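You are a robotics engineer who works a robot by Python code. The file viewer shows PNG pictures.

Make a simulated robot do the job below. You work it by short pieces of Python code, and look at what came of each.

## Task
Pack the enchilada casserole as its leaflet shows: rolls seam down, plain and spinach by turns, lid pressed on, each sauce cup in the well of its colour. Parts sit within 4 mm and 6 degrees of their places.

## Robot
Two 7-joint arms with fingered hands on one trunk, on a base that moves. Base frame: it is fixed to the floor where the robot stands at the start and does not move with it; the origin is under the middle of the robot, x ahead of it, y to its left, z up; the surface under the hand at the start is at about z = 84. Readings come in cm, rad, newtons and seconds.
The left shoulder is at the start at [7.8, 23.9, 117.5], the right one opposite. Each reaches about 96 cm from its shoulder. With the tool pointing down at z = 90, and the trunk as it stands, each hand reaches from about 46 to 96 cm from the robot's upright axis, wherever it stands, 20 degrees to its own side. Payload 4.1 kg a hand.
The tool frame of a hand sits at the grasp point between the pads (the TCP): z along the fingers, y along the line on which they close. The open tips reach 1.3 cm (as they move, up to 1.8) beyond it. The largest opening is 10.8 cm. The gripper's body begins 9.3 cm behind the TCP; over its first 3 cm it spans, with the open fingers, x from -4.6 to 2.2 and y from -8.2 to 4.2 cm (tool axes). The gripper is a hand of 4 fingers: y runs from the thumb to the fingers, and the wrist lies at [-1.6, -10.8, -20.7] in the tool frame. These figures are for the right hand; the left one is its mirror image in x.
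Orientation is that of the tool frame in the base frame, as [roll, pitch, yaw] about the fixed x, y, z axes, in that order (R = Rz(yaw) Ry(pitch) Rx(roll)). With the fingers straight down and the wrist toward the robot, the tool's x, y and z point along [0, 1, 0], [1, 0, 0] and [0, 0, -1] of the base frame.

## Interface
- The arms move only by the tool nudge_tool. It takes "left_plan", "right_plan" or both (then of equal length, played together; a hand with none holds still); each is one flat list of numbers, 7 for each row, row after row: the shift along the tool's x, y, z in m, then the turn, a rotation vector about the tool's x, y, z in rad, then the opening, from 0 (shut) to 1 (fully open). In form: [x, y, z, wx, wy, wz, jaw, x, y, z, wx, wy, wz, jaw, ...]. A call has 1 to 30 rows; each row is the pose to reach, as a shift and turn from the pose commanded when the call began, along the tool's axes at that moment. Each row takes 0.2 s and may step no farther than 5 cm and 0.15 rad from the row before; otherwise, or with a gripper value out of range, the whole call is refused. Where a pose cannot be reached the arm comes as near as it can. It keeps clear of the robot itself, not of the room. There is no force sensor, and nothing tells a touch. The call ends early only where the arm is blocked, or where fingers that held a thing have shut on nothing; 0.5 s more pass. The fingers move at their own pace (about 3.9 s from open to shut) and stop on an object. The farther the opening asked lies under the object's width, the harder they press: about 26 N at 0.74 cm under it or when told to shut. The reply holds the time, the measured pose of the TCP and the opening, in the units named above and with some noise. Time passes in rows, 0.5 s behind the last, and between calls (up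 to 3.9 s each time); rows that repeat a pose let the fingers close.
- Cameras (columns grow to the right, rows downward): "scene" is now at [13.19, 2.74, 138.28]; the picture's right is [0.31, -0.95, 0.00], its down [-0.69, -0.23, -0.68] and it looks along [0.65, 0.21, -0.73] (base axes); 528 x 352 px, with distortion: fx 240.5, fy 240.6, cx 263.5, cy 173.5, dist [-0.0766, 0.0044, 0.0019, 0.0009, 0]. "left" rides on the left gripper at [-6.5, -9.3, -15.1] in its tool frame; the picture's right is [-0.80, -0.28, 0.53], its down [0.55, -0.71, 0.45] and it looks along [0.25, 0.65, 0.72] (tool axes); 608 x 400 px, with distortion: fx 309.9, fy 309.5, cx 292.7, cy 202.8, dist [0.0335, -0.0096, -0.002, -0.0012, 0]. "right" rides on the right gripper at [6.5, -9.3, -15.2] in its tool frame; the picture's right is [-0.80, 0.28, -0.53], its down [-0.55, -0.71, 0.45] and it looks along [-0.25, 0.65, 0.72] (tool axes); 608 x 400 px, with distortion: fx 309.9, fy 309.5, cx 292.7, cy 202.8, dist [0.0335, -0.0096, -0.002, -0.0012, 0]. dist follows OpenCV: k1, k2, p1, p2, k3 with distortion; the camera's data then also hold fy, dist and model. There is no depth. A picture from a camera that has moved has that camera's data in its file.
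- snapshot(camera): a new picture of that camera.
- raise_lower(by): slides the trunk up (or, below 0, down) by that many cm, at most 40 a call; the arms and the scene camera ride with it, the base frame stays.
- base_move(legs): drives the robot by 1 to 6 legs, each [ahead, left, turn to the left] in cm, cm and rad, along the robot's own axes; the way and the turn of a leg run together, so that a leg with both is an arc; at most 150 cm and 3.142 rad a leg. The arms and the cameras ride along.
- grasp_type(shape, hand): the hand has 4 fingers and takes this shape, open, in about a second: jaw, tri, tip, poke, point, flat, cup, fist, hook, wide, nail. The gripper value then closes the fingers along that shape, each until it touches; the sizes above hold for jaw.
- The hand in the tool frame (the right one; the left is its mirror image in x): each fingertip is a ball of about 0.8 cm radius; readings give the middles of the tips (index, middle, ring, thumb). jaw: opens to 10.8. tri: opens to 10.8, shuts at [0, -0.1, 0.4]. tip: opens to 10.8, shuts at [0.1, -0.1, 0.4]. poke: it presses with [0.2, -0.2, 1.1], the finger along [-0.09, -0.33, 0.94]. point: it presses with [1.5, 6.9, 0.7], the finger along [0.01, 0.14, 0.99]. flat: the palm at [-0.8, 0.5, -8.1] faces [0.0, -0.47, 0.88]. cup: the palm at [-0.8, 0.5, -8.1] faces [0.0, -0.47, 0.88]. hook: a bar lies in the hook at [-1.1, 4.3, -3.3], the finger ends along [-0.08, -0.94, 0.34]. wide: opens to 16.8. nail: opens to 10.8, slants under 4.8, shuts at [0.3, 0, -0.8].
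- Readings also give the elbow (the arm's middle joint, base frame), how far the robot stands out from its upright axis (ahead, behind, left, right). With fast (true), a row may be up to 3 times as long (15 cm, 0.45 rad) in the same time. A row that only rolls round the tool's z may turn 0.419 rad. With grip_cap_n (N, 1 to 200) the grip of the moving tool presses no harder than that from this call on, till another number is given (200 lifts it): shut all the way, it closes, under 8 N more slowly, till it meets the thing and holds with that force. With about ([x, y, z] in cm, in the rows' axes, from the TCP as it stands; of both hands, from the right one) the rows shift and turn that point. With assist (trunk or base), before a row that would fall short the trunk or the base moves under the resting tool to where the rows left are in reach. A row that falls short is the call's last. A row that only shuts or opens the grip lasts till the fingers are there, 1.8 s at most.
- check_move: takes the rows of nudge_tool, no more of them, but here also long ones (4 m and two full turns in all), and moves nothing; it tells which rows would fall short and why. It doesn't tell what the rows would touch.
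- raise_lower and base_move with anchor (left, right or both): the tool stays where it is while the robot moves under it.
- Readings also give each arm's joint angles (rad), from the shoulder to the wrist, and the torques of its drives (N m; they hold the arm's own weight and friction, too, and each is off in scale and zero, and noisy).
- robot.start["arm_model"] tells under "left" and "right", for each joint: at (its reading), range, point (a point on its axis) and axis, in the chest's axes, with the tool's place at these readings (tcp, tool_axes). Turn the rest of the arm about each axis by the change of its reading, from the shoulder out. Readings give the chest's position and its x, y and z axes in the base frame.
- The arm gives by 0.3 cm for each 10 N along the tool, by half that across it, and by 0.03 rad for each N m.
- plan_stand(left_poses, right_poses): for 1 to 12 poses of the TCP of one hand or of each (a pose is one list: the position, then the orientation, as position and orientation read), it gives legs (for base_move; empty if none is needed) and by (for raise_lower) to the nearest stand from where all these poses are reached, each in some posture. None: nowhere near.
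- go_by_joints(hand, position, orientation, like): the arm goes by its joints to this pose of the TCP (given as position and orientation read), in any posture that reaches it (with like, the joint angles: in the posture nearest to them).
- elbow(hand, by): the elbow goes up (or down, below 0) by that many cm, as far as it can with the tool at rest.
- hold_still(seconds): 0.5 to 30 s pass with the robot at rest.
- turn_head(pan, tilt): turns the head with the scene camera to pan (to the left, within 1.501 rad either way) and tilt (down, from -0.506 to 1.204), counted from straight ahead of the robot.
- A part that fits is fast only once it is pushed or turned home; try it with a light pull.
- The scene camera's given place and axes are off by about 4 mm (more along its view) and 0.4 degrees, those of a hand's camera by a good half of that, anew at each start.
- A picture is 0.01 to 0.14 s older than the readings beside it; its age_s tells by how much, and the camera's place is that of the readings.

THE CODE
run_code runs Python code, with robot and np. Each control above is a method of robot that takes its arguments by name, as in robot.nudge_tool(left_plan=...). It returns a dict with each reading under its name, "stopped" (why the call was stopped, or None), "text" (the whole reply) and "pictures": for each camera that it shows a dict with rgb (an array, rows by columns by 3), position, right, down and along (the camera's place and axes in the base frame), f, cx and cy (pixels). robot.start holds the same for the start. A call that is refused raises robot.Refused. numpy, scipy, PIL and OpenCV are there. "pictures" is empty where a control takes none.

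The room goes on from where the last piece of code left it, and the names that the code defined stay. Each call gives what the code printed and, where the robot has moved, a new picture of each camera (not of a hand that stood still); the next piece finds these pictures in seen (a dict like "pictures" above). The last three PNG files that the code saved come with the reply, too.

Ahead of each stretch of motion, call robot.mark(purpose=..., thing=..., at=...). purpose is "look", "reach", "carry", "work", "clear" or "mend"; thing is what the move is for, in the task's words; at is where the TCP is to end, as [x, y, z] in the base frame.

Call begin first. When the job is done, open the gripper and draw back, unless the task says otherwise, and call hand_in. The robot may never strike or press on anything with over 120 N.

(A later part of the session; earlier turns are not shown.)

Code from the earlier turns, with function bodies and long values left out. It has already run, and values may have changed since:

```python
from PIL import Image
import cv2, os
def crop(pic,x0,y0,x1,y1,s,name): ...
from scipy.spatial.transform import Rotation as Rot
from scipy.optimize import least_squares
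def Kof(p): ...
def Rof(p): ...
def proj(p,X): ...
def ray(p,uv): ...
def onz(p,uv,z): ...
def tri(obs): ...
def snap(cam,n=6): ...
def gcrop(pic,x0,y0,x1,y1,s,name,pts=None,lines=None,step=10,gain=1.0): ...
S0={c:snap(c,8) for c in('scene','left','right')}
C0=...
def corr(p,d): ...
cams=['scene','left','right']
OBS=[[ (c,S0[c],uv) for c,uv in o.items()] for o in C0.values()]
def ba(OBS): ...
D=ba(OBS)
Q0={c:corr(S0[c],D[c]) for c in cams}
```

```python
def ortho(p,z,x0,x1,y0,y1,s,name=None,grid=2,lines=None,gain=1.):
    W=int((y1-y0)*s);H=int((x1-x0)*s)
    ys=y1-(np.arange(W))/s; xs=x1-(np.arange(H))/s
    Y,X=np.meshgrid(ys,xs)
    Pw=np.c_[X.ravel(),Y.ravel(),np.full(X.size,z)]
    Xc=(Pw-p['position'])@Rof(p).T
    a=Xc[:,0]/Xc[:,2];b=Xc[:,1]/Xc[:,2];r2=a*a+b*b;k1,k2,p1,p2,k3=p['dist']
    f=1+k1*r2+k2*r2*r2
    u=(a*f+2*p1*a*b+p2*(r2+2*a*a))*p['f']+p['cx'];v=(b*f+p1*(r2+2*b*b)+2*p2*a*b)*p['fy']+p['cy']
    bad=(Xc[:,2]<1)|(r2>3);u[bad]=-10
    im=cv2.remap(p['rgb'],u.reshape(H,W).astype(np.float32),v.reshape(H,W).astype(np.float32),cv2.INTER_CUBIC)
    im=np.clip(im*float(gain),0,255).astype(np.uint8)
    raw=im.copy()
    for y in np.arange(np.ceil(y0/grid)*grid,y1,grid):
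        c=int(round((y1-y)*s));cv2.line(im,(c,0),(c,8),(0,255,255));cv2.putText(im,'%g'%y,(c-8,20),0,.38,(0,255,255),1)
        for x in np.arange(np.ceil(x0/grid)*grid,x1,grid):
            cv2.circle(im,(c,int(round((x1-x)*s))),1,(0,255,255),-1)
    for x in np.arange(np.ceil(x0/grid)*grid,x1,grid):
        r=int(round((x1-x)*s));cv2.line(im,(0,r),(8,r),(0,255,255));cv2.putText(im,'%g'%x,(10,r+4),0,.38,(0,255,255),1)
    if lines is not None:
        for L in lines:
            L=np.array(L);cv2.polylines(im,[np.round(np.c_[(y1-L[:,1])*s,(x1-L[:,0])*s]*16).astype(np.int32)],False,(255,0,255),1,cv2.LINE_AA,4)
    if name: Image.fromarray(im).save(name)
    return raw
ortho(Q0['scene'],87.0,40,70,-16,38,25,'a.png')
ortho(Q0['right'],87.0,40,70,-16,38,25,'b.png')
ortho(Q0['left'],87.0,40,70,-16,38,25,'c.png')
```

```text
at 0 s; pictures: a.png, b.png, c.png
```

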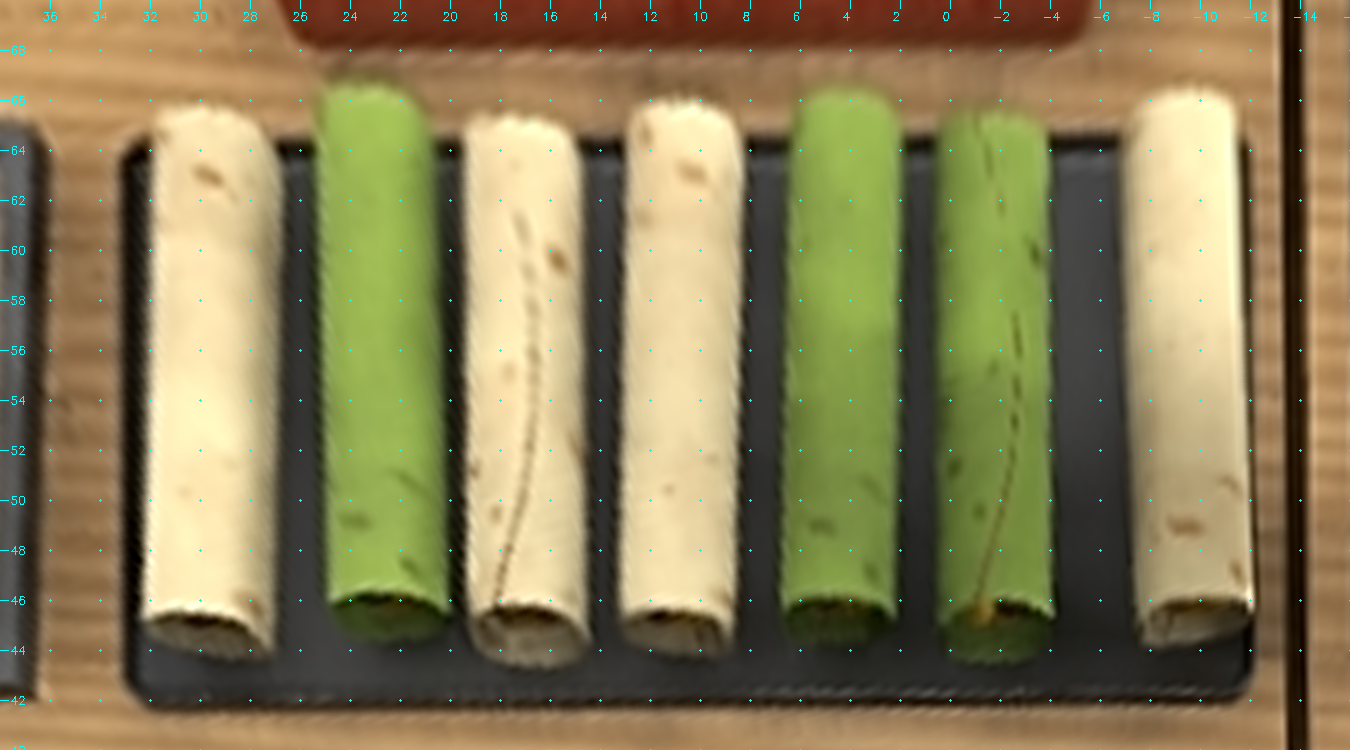

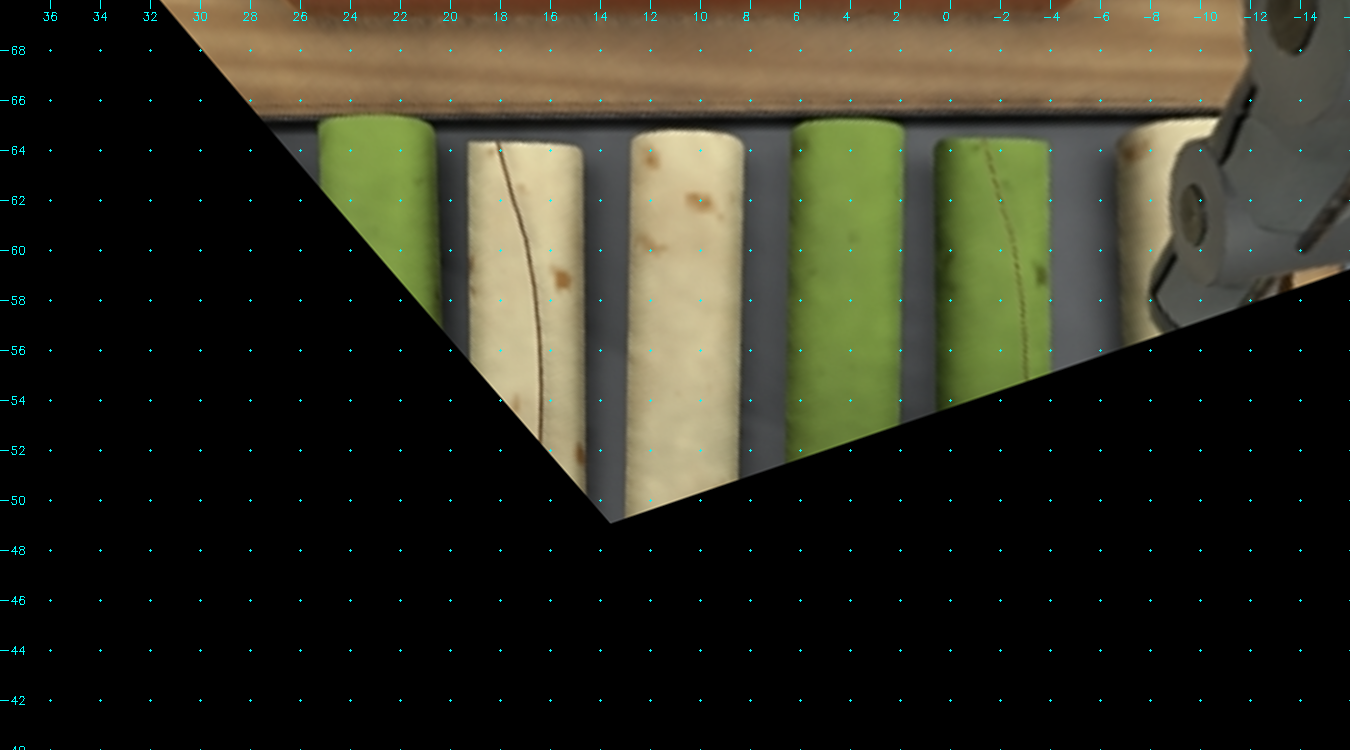

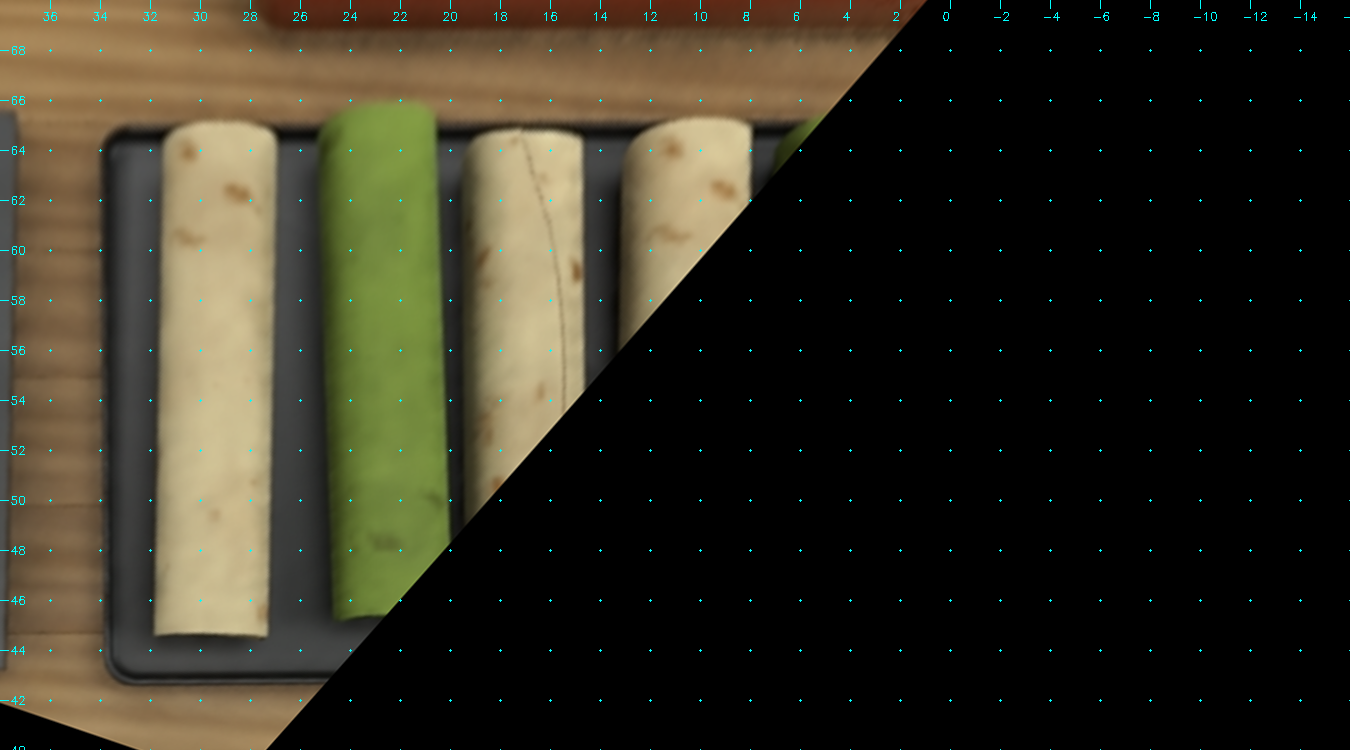

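```python
ortho(Q0['scene'],90.0,66,104,-12,34,25,'a.png')
ortho(Q0['right'],90.0,66,104,-12,34,25,'b.png')
ortho(Q0['left'],90.0,66,104,-12,34,25,'c.png')
```

```text
at 0 s; pictures: a.png, b.png, c.png
```

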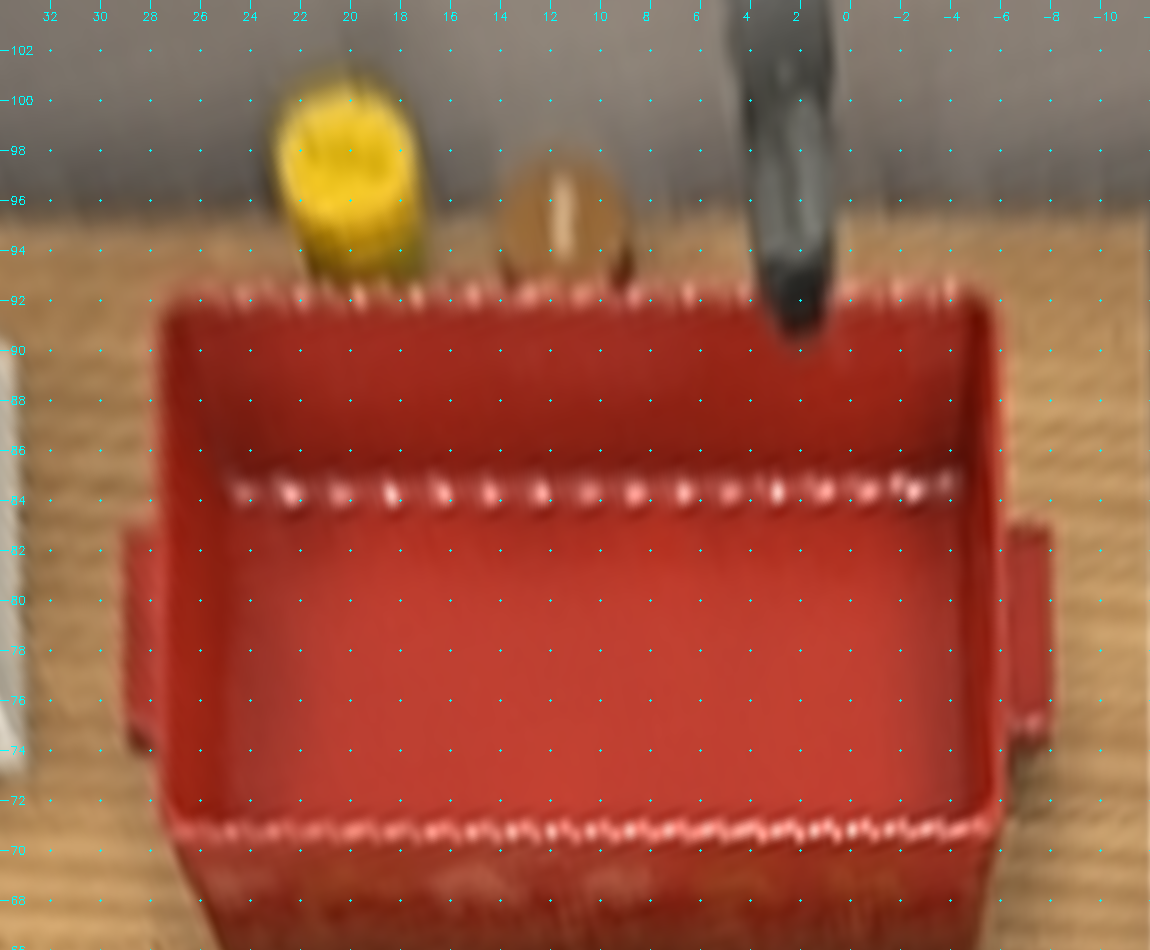

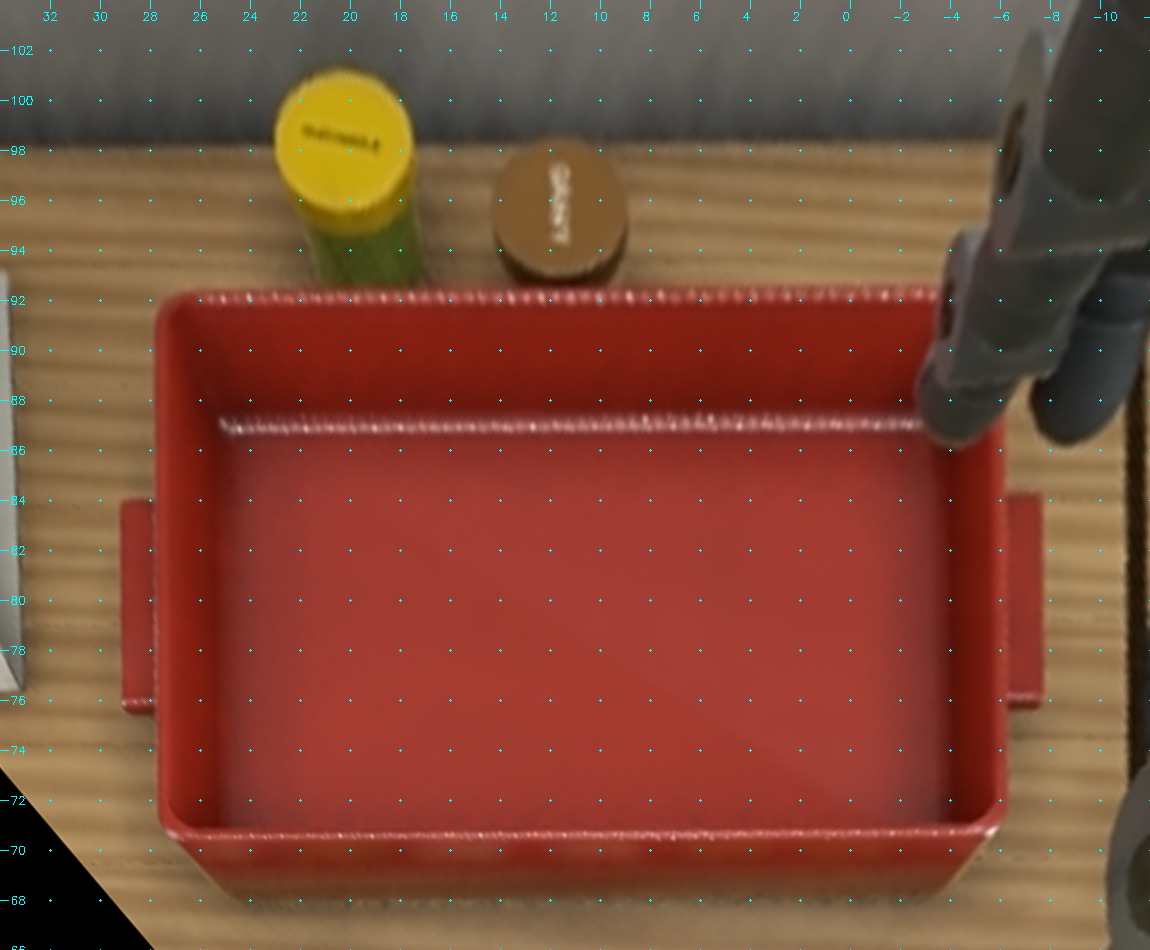

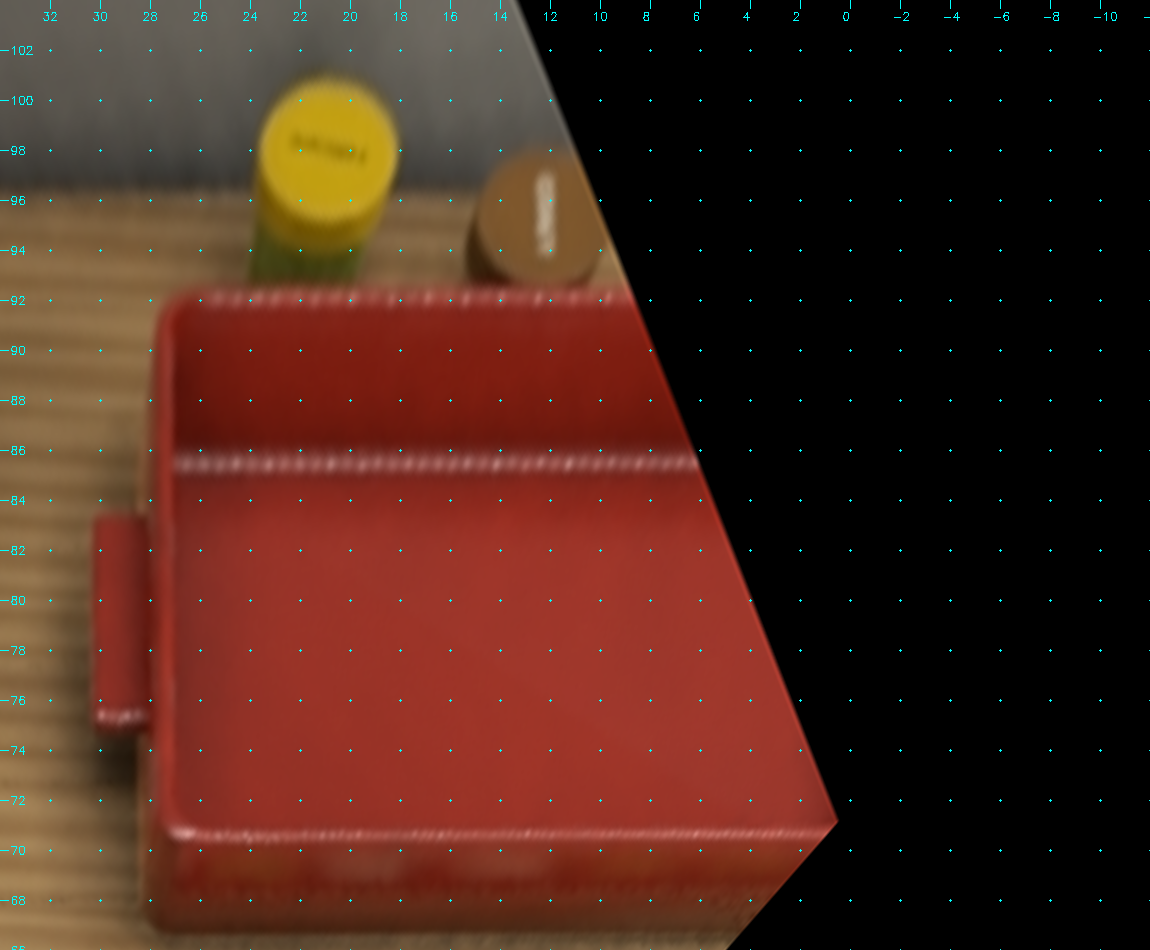

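```python
print('leaf TR',tri([(Q0['left'],(228.1,2.6)),(Q0['scene'],(241.4,40.6))]))
print('leaf BL',onz(Q0['scene'],[(137.5,111.5)],84.8))
print('legs',onz(Q0['scene'],[(307,323),(326,329),(157,271),(146,266),(45,224)],0))
print('table edge',onz(Q0['scene'],[(60,179),(200,222),(368,272),(527,310),(371,116),(240,94)],84.8))
print('red cup',onz(Q0['scene'],[(151.2,115.3)],89.2))
ortho(Q0['scene'],85.7,40,80,34,78,25,'a.png')
ortho(Q0['left'],85.7,40,80,34,78,25,'b.png')
gcrop(S0['scene'],0,160,528,352,2.5,'c.png',step=40,gain=1.8)
AM=robot.start['arm_model']
def fk(hand,q,chest=None,axes=None,full=False):
    m=AM[hand];R=np.eye(3);t=np.zeros(3);pts=[]
    for i in range(7):
        p=np.array(m['point'][i]);a=np.array(m['axis'][i]);a=a/np.linalg.norm(a)
        pts.append(R@p+t)
        Ri=Rot.from_rotvec(a*(q[i]-m['at'][i])).as_matrix()
        t=R@(p-Ri@p)+t;R=R@Ri
    X=R@np.array(m['tcp'])+t;T=R@np.array(m['tool_axes']).T
    A=np.array(robot.start['chest axes']).T if axes is None else np.array(axes).T
    c=np.array(robot.start['chest position']) if chest is None else np.array(chest)
    if full: return A@X+c,A@T,np.array(pts)@A.T+c
    return A@X+c,A@T
for h in('left','right'):
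    print(fk(h,robot.start[h+'_joint angles'],full=True))
```

```text
leaf TR (array([ 95.3 ,  36.8 , 110.43]), [array([0.2, 0.2]), array([-0. , -0.1])])
leaf BL [[78.34 78.09 84.8 ]]
legs [[ 44.4  -10.85   0.  ]
 [ 44.46 -20.57   0.  ]
 [ 43.59  77.03   0.  ]
 [ 43.94  85.02   0.  ]
 [ 43.74 172.6    0.  ]]
table edge [[ 39.11  78.11  84.8 ]
 [ 39.71  28.07  84.8 ]
 [ 39.43 -13.66  84.8 ]
 [ 40.04 -49.09  84.8 ]
 [104.14 -13.65  84.8 ]
 [103.65  42.39  84.8 ]]
red cup [[72.28 64.97 89.2 ]]
(array([ 49.65,  39.97, 111.05]), array([[ 0.,  1.,  0.],
       [ 1., -0., -0.],
       [-0.,  0., -1.]]), array([[  6.99,  16.46, 117.49],
       [  7.76,  23.78, 117.62],
       [  9.54,  35.04, 116.15],
       [ 16.48,  61.04, 114.21],
       [ 23.95,  54.8 , 119.4 ],
       [ 38.8 ,  41.62, 131.72],
       [ 42.12,  41.61, 127.34]]))
(array([ 59.37,   2.72, 114.39]), array([[ 0.,  1.,  0.],
       [ 1., -0., -0.],
       [-0.,  0., -1.]]), array([[  6.99, -16.67, 117.49],
       [  9.17, -23.35, 119.7 ],
       [ 20.08, -26.48, 121.39],
       [ 46.2 , -30.93, 126.5 ],
       [ 50.58, -21.77, 130.81],
       [ 48.5 ,   1.12, 135.06],
       [ 51.82,   1.12, 130.68]]))
at 0 s; pictures: a.png, b.png, c.png
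```

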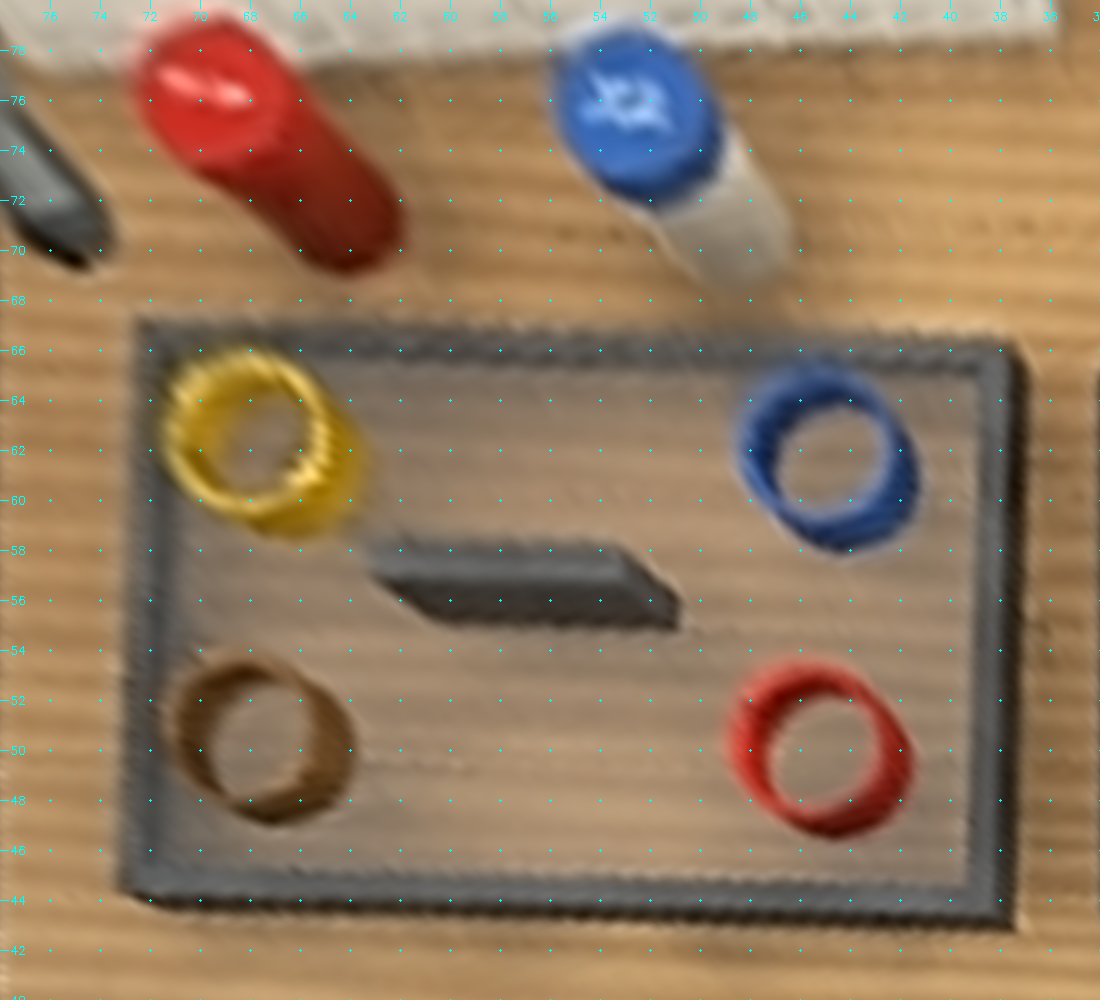

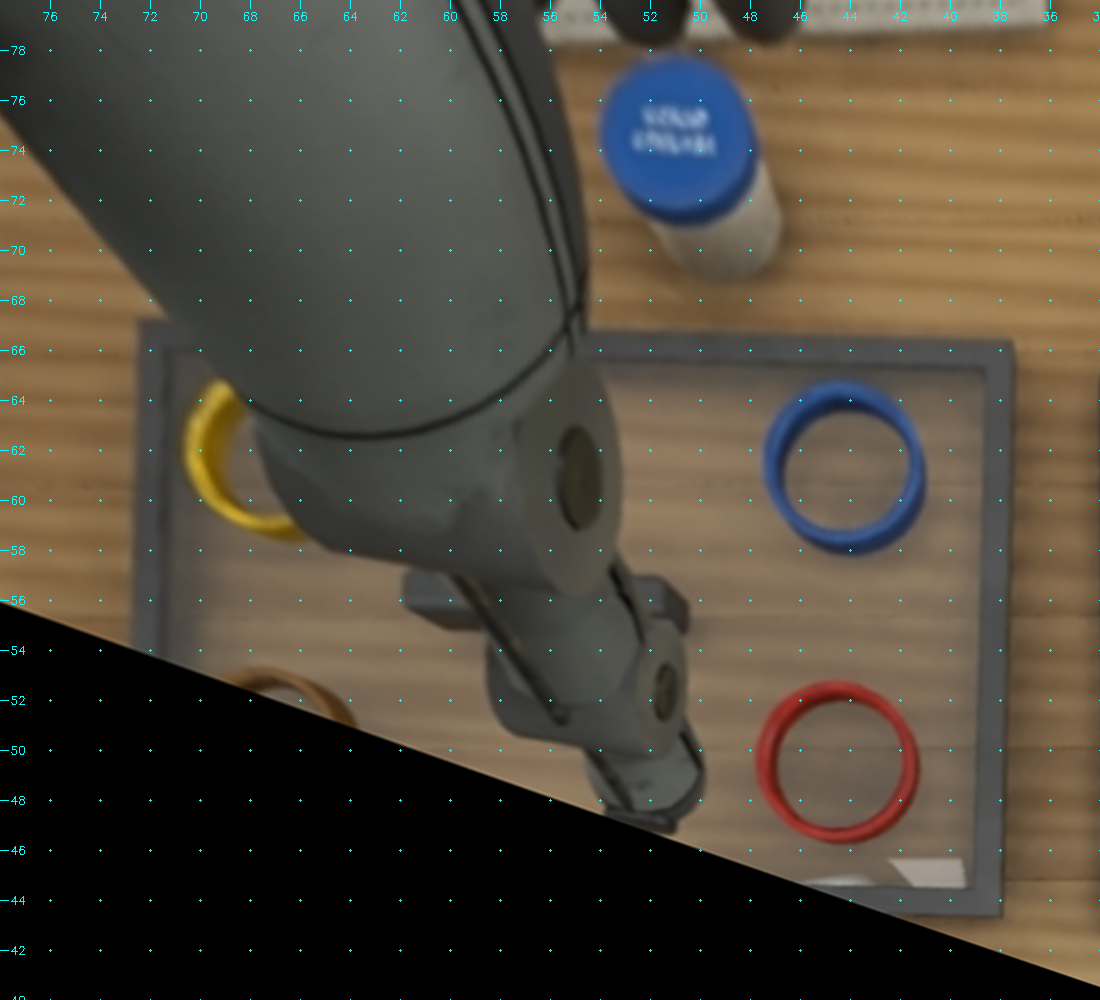

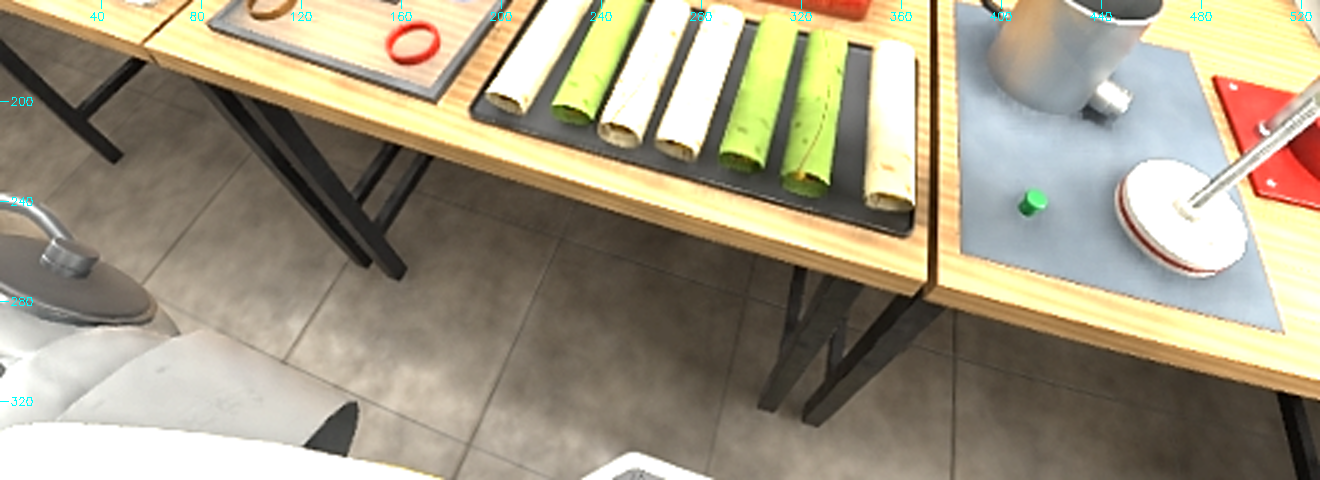

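```python
for z in(0,15,25,40,60,80): print(z,onz(Q0['scene'],[(253,341),(232,351),(285,351)],z))
def Rz(a): return Rot.from_euler('z',a,degrees=True).as_matrix()
def Rx(a): return Rot.from_euler('x',a,degrees=True).as_matrix()
def Ry(a): return Rot.from_euler('y',a,degrees=True).as_matrix()
RD=np.array([[0,1,0],[1,0,0],[0,0,-1.]]).T
RR=Rz(90)@RD   # right hand for rolls: fingers on the left
RL=Rz(-90)@RD
def eul(R): return list(map(float,Rot.from_matrix(R).as_euler('xyz')))
def rodr(a,t):
    K=np.array([[0,-a[2],a[1]],[a[2],0,-a[0]],[-a[1],a[0],0]]);return np.eye(3)+np.sin(t)*K+(1-np.cos(t))*K@K
MOD={h:dict(p=np.array(AM[h]['point']),a=np.array(AM[h]['axis'])/np.linalg.norm(AM[h]['axis'],axis=1)[:,None],at=np.array(AM[h]['at']),rg=np.array(AM[h]['range']),tcp=np.array(AM[h]['tcp']),T=Rot.from_matrix(np.array(AM[h]['tool_axes']).T).as_matrix()) for h in AM}
def fkj(h,q):
    m=MOD[h];R=np.eye(3);t=np.zeros(3);P=[];A=[]
    for i in range(7):
        p=m['p'][i];a=m['a'][i];P.append(R@p+t);A.append(R@a)
        Ri=rodr(a,q[i]-m['at'][i]);t=R@(p-Ri@p)+t;R=R@Ri
    X=R@m['tcp']+t;T=R@m['T'];P=np.array(P);A=np.array(A)
    J=np.r_[np.cross(A,X-P).T,A.T*30]
    return X,T,J,P
def ik(h,X,T,q0,chest,it=60,center=0.0):
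    m=MOD[h];q=np.array(q0,float);Xc=np.array(X)-chest-np.array([.5,.35,-.35])
    lo,hi=m['rg'][:,0]+.02,m['rg'][:,1]-.02
    for k in range(it):
        x,t,J,P=fkj(h,q)
        e=np.r_[Xc-x,Rot.from_matrix(T@t.T).as_rotvec()*30]
        if np.linalg.norm(e)<.01 and (center==0 or k>it-10): break
        Jp=J.T@np.linalg.inv(J@J.T+.5*np.eye(6))
        dq=Jp@e
        if center and k<it-10:
            u=(q-(lo+hi)/2)/((hi-lo)/2)
            dq+=(np.eye(7)-Jp@J)@(-center*u**3)
        n=np.abs(dq).max()
        if n>.3:dq*=.3/n
        q=np.clip(q+dq,lo,hi)
    x,t,J,P=fkj(h,q);e=np.r_[Xc-x,Rot.from_matrix(T@t.T).as_rotvec()*30]
    return q,np.linalg.norm(e),np.minimum(q-m['rg'][:,0],m['rg'][:,1]-q).min(),P+chest
from scipy.spatial.transform import Slerp
def walk(h,q,X0,T0,poses,chest,verbose=True):
    out=[]
    for name,X,T in poses:
        sl=Slerp([0,1],Rot.from_matrix([T0,T]));worst=0
        for s in np.linspace(0,1,7)[1:]:
            q,e,mg,P=ik(h,(1-s)*np.array(X0)+s*np.array(X),sl(s).as_matrix(),q,chest,it=22,center=.3);worst=max(worst,e)
        X0,T0=X,T
        out.append((name,round(e,1),round(mg,2)))
        if verbose: print(h,name,'err %.2f worst %.2f margin %.2f'%(e,worst,mg),q,'elbow',P[3])
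    return out
PR=[('r1',(55,29.4,87),RR),('s1',(81.5,23,87),RR),('r7',(55,-9.4,87),RR),('s7',(81.5,-3,87),RR),('ho',(60,12,108),Rx(90)@RR),('yel',(99.3,20.6,88),RR),('brn',(96.5,11.7,88),RR),('wy',(87.3,21.8,94),RR)]
PL=[('r6',(55,-1.75,87),RL),('ho',(54,12,108),Rx(-90)@RL),('r3',(55,17,87),RL),('lid',(55,55,87),RD),('lid2',(81.5,10.8,92),RD),('red',(72.3,65,88),Rz(-60)@RD),('wr',(75.6,0,94),Rz(-60)@RD),('wb',(87.3,0,94),Rz(-60)@RD)]
st=robot.start
for ch in[(10,15,117.5),(14,22,117.5),(14,22,125),(18,25,120)]:
    print('chest',ch)
    walk('right',st['right_joint angles'],np.array(st['right_position'])+np.array(ch)-[0.4,0.1,117.5],RD,PR,np.array(ch))
    walk('left',st['left_joint angles'],np.array(st['left_position'])+np.array(ch)-[0.4,0.1,117.5],RD,PL,np.array(ch))
```

```text
0 [[28.62 12.64  0.  ]
 [21.49 20.78  0.  ]
 [29.28 -3.28  0.  ]]
15 [[26.99 11.56 15.  ]
 [20.63 18.82 15.  ]
 [27.58 -2.63 15.  ]]
25 [[25.9  10.84 25.  ]
 [20.05 17.51 25.  ]
 [26.44 -2.2  25.  ]]
40 [[24.26  9.76 40.  ]
 [19.2  15.55 40.  ]
 [24.73 -1.54 40.  ]]
60 [[22.09  8.33 60.  ]
 [18.05 12.93 60.  ]
 [22.46 -0.68 60.  ]]
80 [[19.91  6.89 80.  ]
 [16.91 10.32 80.  ]
 [20.19  0.19 80.  ]]
chest (10, 15, 117.5)
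right r1 err 9.10 worst 9.10 margin 0.02 [ 1.44  0.49 -1.52  1.68 -1.58  0.68 -2.98] elbow [ 56.63 -13.85 116.15]
right s1 err 48.59 worst 48.59 margin 0.02 [ 1.54 -0.09 -0.9   0.05 -1.29  1.36 -2.98] elbow [ 53.27   7.82 115.52]
right r7 err 34.58 worst 38.02 margin 0.02 [ 0.43  0.97 -0.36  1.83 -1.51  1.44 -2.98] elbow [ 33.11 -38.87  99.19]
right s7 err 55.44 worst 55.44 margin 0.02 [ 1.22  0.46 -0.69  0.28 -1.48  1.48 -2.98] elbow [ 55.28 -15.94 110.06]
right ho err 38.01 worst 49.96 margin 0.02 [ 0.58 -0.38  0.66  1.57 -1.43  1.75 -2.98] elbow [37.02  5.42 87.93]
right yel err 66.30 worst 66.30 margin 0.02 [ 1.98 -0.04 -0.21  0.05 -1.72  1.43 -2.98] elbow [ 50.13   9.64 133.03]
right brn err 65.68 worst 66.35 margin 0.02 [ 1.9   0.13 -0.11  0.05 -1.8   1.48 -2.98] elbow [ 53.12   2.84 132.96]
right wy err 58.15 worst 64.60 margin 0.02 [ 1.57  0.23  1.17  0.08 -2.84  1.58 -2.98] elbow [ 57.12  -8.29 121.03]
left r6 err 0.00 worst 5.78 margin 0.50 [ 1.23  0.41 -1.36  2.01  1.07 -0.95  0.31] elbow [ 55.06  43.03 107.83]
left ho err 0.00 worst 0.00 margin 0.36 [ 0.59  0.8  -1.08  2.16  0.54  0.64  0.43] elbow [38.52 62.08 95.71]
left r3 err 0.00 worst 0.00 margin 0.28 [ 1.79  0.81 -2.28  2.08 -0.28  0.03  1.71] elbow [ 52.78  52.18 130.6 ]
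left lid err 0.00 worst 2.24 margin 0.06 [ 0.21  1.74 -0.87  2.45  0.37 -0.79  1.47] elbow [ 20.55  76.67 122.39]
left lid2 err 0.00 worst 0.00 margin 0.60 [ 1.33  0.45 -1.31  1.59  0.75 -1.4   1.47] elbow [ 56.1   43.23 112.14]
left red err 0.00 worst 0.00 margin 0.80 [ 0.62  1.27 -0.52  1.44  1.87 -1.21 -0.92] elbow [ 33.52  72.94 110.89]
left wr err 0.00 worst 0.00 margin 0.78 [ 1.34  0.38 -1.19  1.56  1.13 -1.03  0.42] elbow [ 56.36  40.72 112.16]
left wb err 0.00 worst 0.00 margin 0.55 [ 1.42  0.15 -1.01  0.9   1.32 -1.02 -0.11] elbow [ 56.01  31.32 113.27]
chest (14, 22, 117.5)
right r1 err 4.20 worst 4.20 margin 0.02 [ 1.61  0.65 -1.77  1.93 -1.61  0.44 -2.98] elbow [ 59.77 -10.85 123.58]
right s1 err 38.94 worst 38.94 margin 0.02 [ 1.16  0.39 -0.85  0.82 -1.5   1.26 -2.98] elbow [ 58.64  -6.54 106.5 ]
right r7 err 38.56 worst 38.56 margin 0.02 [ 0.23  0.97 -0.09  1.84 -1.51  1.6  -2.98] elbow [ 31.05 -32.98  97.02]
right s7 err 51.48 worst 51.48 margin 0.02 [ 1.03  0.66 -0.59  0.67 -1.52  1.54 -2.98] elbow [ 55.02 -18.07 106.33]
right ho err 31.50 worst 48.83 margin 0.02 [ 0.63 -0.38  0.91  1.73 -1.4   1.95 -2.98] elbow [41.92 12.08 88.36]
right yel err 61.59 worst 61.59 margin 0.02 [ 1.87  0.05 -0.25  0.05 -1.74  1.46 -2.98] elbow [ 57.02  12.47 130.37]
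right brn err 62.34 worst 62.34 margin 0.02 [ 1.79  0.22 -0.14  0.05 -1.82  1.5  -2.98] elbow [ 59.15   5.47 129.98]
right wy err 53.28 worst 60.85 margin 0.02 [ 1.54  0.22  0.47  0.06 -2.49  1.48 -2.98] elbow [ 61.08   0.48 120.67]
left r6 err 0.00 worst 8.41 margin 0.58 [ 1.31  0.24 -1.43  1.94  0.99 -0.93  0.47] elbow [ 59.54  42.85 108.66]
left ho err 0.00 worst 0.00 margin 0.36 [ 0.46  0.52 -1.    2.15  0.21  0.43  0.6 ] elbow [39.92 61.06 87.81]
left r3 err 0.00 worst 0.00 margin 0.24 [ 1.69  0.7  -2.05  2.28  0.55 -0.36  0.97] elbow [ 58.92  56.09 126.4 ]
left lid err 9.25 worst 11.34 margin 0.02 [ 0.17  1.6  -0.85  2.49  0.27 -1.09  1.5 ] elbow [ 25.06  83.9  117.09]
left lid2 err 0.00 worst 7.07 margin 0.55 [ 1.41  0.33 -1.38  1.59  0.77 -1.45  1.61] elbow [ 60.67  44.94 113.51]
left red err 0.00 worst 0.00 margin 0.73 [ 0.61  1.41 -0.68  1.78  1.88 -0.97 -0.71] elbow [ 34.55  81.68 114.49]
left wr err 0.00 worst 0.00 margin 0.66 [ 1.41  0.26 -1.26  1.54  1.07 -1.02  0.58] elbow [ 60.5   42.42 113.05]
left wb err 0.00 worst 0.00 margin 0.47 [ 1.46  0.07 -1.1   0.93  1.28 -0.98  0.06] elbow [ 59.28  34.87 113.69]
chest (14, 22, 125)
right r1 err 0.00 worst 0.00 margin 0.47 [ 1.81  0.41 -2.1   1.87 -2.22  0.12 -2.33] elbow [ 60.28  -0.4  135.34]
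right s1 err 0.00 worst 0.00 margin 0.08 [ 1.8   0.22 -2.49  1.   -2.66 -0.71 -1.74] elbow [ 60.28   5.04 132.09]
right r7 err 6.68 worst 6.68 margin 0.02 [ 1.86  1.15 -2.55  2.   -2.84 -0.4  -2.33] elbow [ 48.84 -26.14 140.82]
right s7 err 0.00 worst 3.99 margin 0.05 [ 1.68  0.64 -2.52  1.04 -2.81 -0.91 -2.  ] elbow [ 59.41 -11.68 132.21]
right ho err 0.00 worst 0.00 margin 0.30 [ 0.76  1.09 -1.19  1.73 -2.56 -1.23 -2.39] elbow [ 42.88 -31.97 113.71]
right yel err 30.28 worst 30.28 margin 0.02 [ 1.54  0.26 -1.78  0.35 -2.84 -1.15 -1.46] elbow [ 60.84   2.38 124.22]
right brn err 21.67 worst 31.69 margin 0.02 [ 1.52  0.33 -1.98  0.35 -2.84 -1.21 -1.59] elbow [ 60.99  -0.79 123.66]
right wy err 0.00 worst 15.45 margin 0.08 [ 1.8   0.23 -2.48  0.75 -2.76 -0.94 -1.59] elbow [ 60.24   5.06 132.42]
left r6 err 0.00 worst 8.54 margin 0.59 [ 1.13  0.19 -1.46  1.84  0.88 -0.92  0.37] elbow [ 56.9   42.95 109.31]
left ho err 0.00 worst 0.00 margin 0.48 [ 0.48  0.58 -1.17  2.03  0.35  0.62  0.38] elbow [39.98 62.76 96.28]
left r3 err 0.00 worst 0.00 margin 0.32 [ 1.41  0.67 -1.94  2.19  0.58 -0.47  0.76] elbow [ 58.85  57.76 123.52]
left lid err 0.03 worst 1.81 margin 0.02 [ 0.06  1.38 -0.88  2.49  0.11 -1.1   1.41] elbow [ 24.05  82.8  115.62]
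left lid2 err 0.00 worst 0.00 margin 0.54 [ 1.17  0.22 -1.27  1.48  0.53 -1.47  1.49] elbow [ 57.92  43.85 111.42]
left red err 0.00 worst 0.00 margin 0.81 [ 0.53  1.31 -0.71  1.71  1.8  -0.91 -0.78] elbow [ 35.04  80.8  117.63]
left wr err 0.00 worst 0.00 margin 0.60 [ 1.26  0.2  -1.27  1.47  0.94 -0.98  0.53] elbow [ 58.94  41.88 114.46]
left wb err 0.00 worst 0.00 margin 0.40 [ 1.37 -0.   -1.12  0.83  1.23 -0.9  -0.01] elbow [ 57.98  33.52 117.1 ]
chest (18, 25, 120)
right r1 err 0.00 worst 0.00 margin 0.42 [ 1.81  0.57 -2.    2.09 -2.16  0.26 -2.42] elbow [ 63.49  -3.25 132.38]
right s1 err 0.00 worst 0.00 margin 0.08 [ 1.95  0.36 -2.49  1.3  -2.61 -0.62 -1.83] elbow [ 63.11   4.82 134.34]
right r7 err 24.13 worst 24.13 margin 0.02 [ 2.26  1.33 -2.55  2.24 -2.84 -0.47 -2.22] elbow [ 44.15 -25.17 143.94]
right s7 err 0.64 worst 15.62 margin 0.02 [ 1.82  0.8  -2.55  1.29 -2.84 -0.86 -2.02] elbow [ 60.7  -12.42 133.49]
right ho err 0.00 worst 0.01 margin 0.33 [ 0.67  1.26 -1.06  1.93 -2.53 -1.18 -2.36] elbow [ 42.32 -32.66 111.95]
right yel err 24.72 worst 24.72 margin 0.02 [ 1.59  0.18 -1.93  0.09 -2.84 -1.38 -1.42] elbow [ 64.38   8.73 119.64]
right brn err 2.91 worst 20.99 margin 0.02 [ 1.54  0.27 -2.42  0.22 -2.84 -1.32 -1.63] elbow [ 64.88   3.42 117.94]
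right wy err 0.00 worst 0.01 margin 0.07 [ 1.98  0.37 -2.5   1.1  -2.71 -0.84 -1.67] elbow [ 62.64   4.85 135.72]
left r6 err 0.00 worst 10.84 margin 0.54 [ 1.28  0.14 -1.49  1.91  0.88 -0.94  0.58] elbow [ 62.49  42.37 109.11]
left ho err 0.00 worst 0.00 margin 0.39 [ 0.35  0.4  -1.04  2.12 -0.04  0.41  0.69] elbow [39.93 60.49 86.72]
left r3 err 0.00 worst 0.00 margin 0.19 [ 1.42  0.63 -1.82  2.33  0.64 -0.66  0.81] elbow [ 63.44  59.01 118.92]
left lid err 13.39 worst 14.86 margin 0.02 [ 0.01  1.46 -0.84  2.49  0.1  -1.25  1.47] elbow [ 26.95  86.49 113.47]
left lid2 err 0.00 worst 9.65 margin 0.49 [ 1.37  0.25 -1.4   1.63  0.71 -1.52  1.69] elbow [ 64.13  45.72 113.54]
left red err 0.00 worst 0.00 margin 0.55 [ 0.59  1.49 -0.81  1.96  1.83 -0.78 -0.62] elbow [ 36.63  85.43 118.96]
left wr err 0.00 worst 0.00 margin 0.60 [ 1.38  0.2  -1.31  1.58  0.97 -1.02  0.7 ] elbow [ 63.98  43.36 113.93]
left wb err 0.00 worst 0.00 margin 0.46 [ 1.43  0.06 -1.19  1.06  1.2  -0.94  0.24] elbow [ 63.03  37.94 114.7 ]
at 0 s; pictures: none, as the robot has not moved
```

```python
def pj(p,Pw):
    Xc=(Pw-p['position'])@Rof(p).T
    a=Xc[:,0]/Xc[:,2];b=Xc[:,1]/Xc[:,2];r2=a*a+b*b;k1,k2,p1,p2,k3=p['dist']
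    f=1+k1*r2+k2*r2*r2
    u=(a*f+2*p1*a*b+p2*(r2+2*a*a))*p['f']+p['cx'];v=(b*f+p1*(r2+2*b*b)+2*p2*a*b)*p['fy']+p['cy']
    bad=(Xc[:,2]<1)|(r2>3);u[bad]=-10
    return u,v
def xsec(p,x,y0,y1,z0,z1,s,name,grid=1,gain=1.,lines=None):
    W=int((y1-y0)*s);H=int((z1-z0)*s)
    Y,Z=np.meshgrid(y1-np.arange(W)/s,z1-np.arange(H)/s)
    u,v=pj(p,np.c_[np.full(Y.size,x),Y.ravel(),Z.ravel()])
    im=cv2.remap(p['rgb'],u.reshape(H,W).astype(np.float32),v.reshape(H,W).astype(np.float32),cv2.INTER_CUBIC)
    im=np.clip(im*float(gain),0,255).astype(np.uint8)
    for y in np.arange(np.ceil(y0/grid)*grid,y1,grid):
        c=int(round((y1-y)*s));cv2.putText(im,'%g'%y,(c-8,12),0,.38,(0,255,255),1)
        for z in np.arange(np.ceil(z0/grid)*grid,z1,grid): cv2.circle(im,(c,int(round((z1-z)*s))),1,(0,255,255),-1)
    for z in np.arange(np.ceil(z0/grid)*grid,z1,grid): cv2.putText(im,'%g'%z,(2,int(round((z1-z)*s))+4),0,.38,(0,255,255),1)
    if lines is not None:
        for L in lines:
            L=np.array(L);cv2.polylines(im,[np.round(np.c_[(y1-L[:,0])*s,(z1-L[:,1])*s]*16).astype(np.int32)],False,(255,0,255),1,cv2.LINE_AA,4)
    Image.fromarray(im).save(name)
xsec(Q0['scene'],44.7,-5,21,83,91,50,'a.png',gain=1.2)
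print('mug top',[onz(Q0['scene'],[(441,152)],z) for z in(98,100,102,104)],'base',onz(Q0['scene'],[(424,187)],85))
print('press',onz(Q0['scene'],[(472,245)],87),onz(Q0['scene'],[(527,200)],105))
gcrop(S0['scene'],95,20,195,135,8,'b.png',gain=1.5)
gcrop(S0['scene'],275,0,395,125,8,'c.png',gain=1.5)
```

```text
mug top [array([[ 70.83, -27.82,  98.  ]]), array([[ 67.97, -26.3 , 100.  ]]), array([[ 65.12, -24.77, 102.  ]]), array([[ 62.26, -23.25, 104.  ]])] base [[ 70.19 -29.33  85.  ]]
press [[ 52.06 -37.74  87.  ]] [[ 51.87 -37.36 105.  ]]
at 0 s; pictures: a.png, b.png, c.png
```

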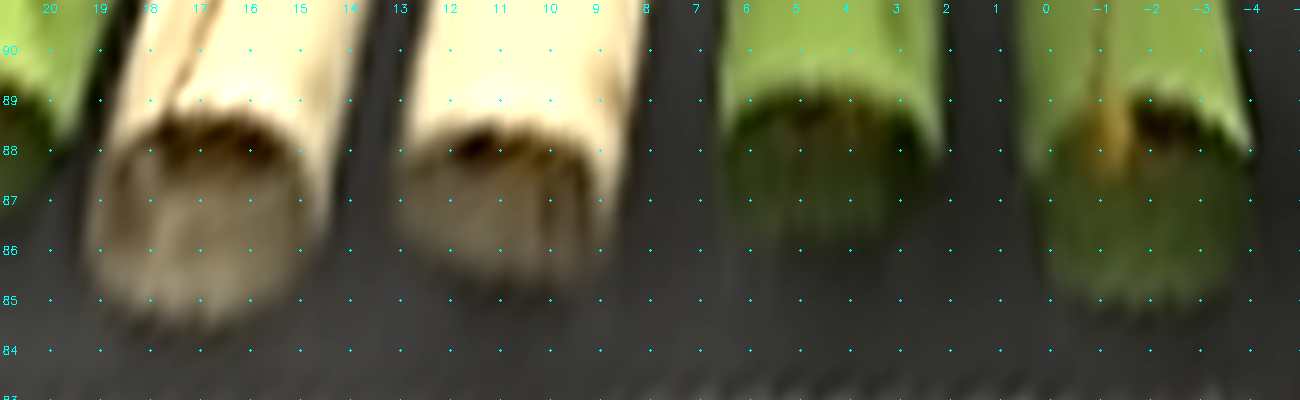

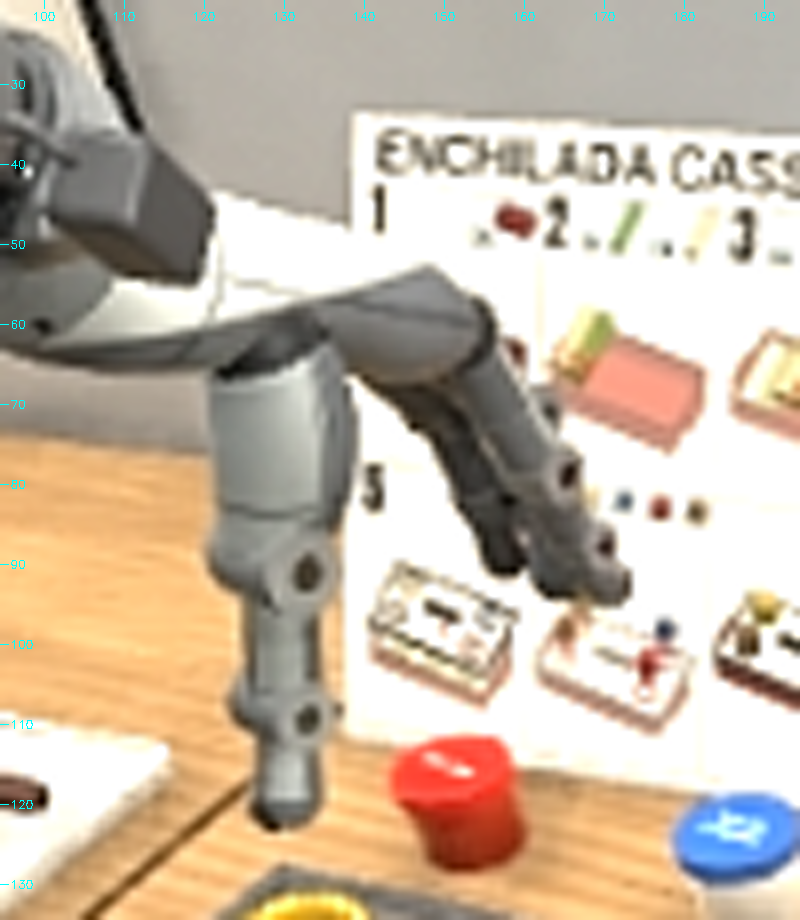

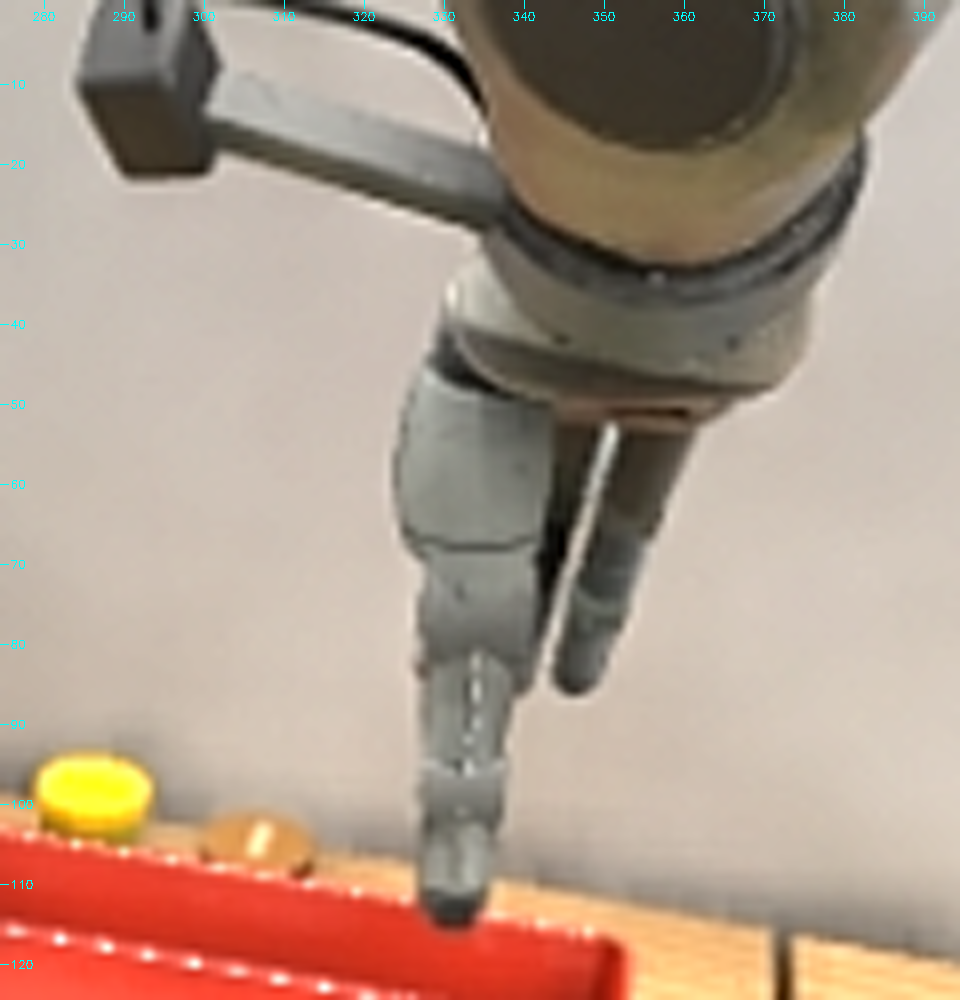

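```python
robot.mark(purpose='look',thing='rolls and casserole dish',at=[50.2,40.3,110.7])
r=robot.turn_head(pan=0.0,tilt=0.9)
print(r['text'])
S1=snap('scene',8)
gcrop(S1,0,0,528,352,2.5,'a.png',step=40)
```

```text
time_s: 1.2
left_position: [50.16, 40.29, 110.67]
left_orientation: [-3.142, 0.002, 1.571]
left_finger_gap: 10.75
left_shape: jaw
left_fingertips: [[-0.92, 6.08, 0.33], [1.0, 6.25, 0.42], [2.77, 6.14, 0.02], [0.65, -6.11, 0.24]]
left_joint angles: [0.363, 1.417, 0.147, 2.395, 1.323, -1.609, 0.883]
left_joint torques: [9.97, 15.71, 8.9, -1.82, -1.18, 0.65, 0.16]
left_elbow: [16.56, 60.97, 114.31]
right_position: [59.78, 3.03, 114.06]
right_orientation: [-3.139, 0.001, 1.57]
right_finger_gap: 10.79
right_shape: jaw
right_fingertips: [[0.84, 6.02, 0.39], [-1.06, 6.21, 0.42], [-2.84, 6.18, -0.04], [-0.69, -6.07, 0.19]]
right_joint angles: [1.635, 0.609, -0.92, 1.651, -2.037, 1.78, -1.899]
right_joint torques: [20.46, 8.21, 9.52, 0.11, 0.06, -0.56, -0.38]
right_elbow: [46.25, -30.6, 126.36]
trunk travel left (down, up): [-68.0, 26.0]
robot x, y, heading: [0.59, 0.23, 0.004]
stands out: [67.9, 28.9, 69.2, 37.8]
chest position: [0.43, 0.1, 117.46]
chest axes: [[1.0, 0.0, -0.0037], [0.0, 1.0, -0.0017], [0.0037, 0.0017, 1.0]]
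head pan, tilt: [0.002, 0.902]
at 1 s; pictures: scene, a.png
```

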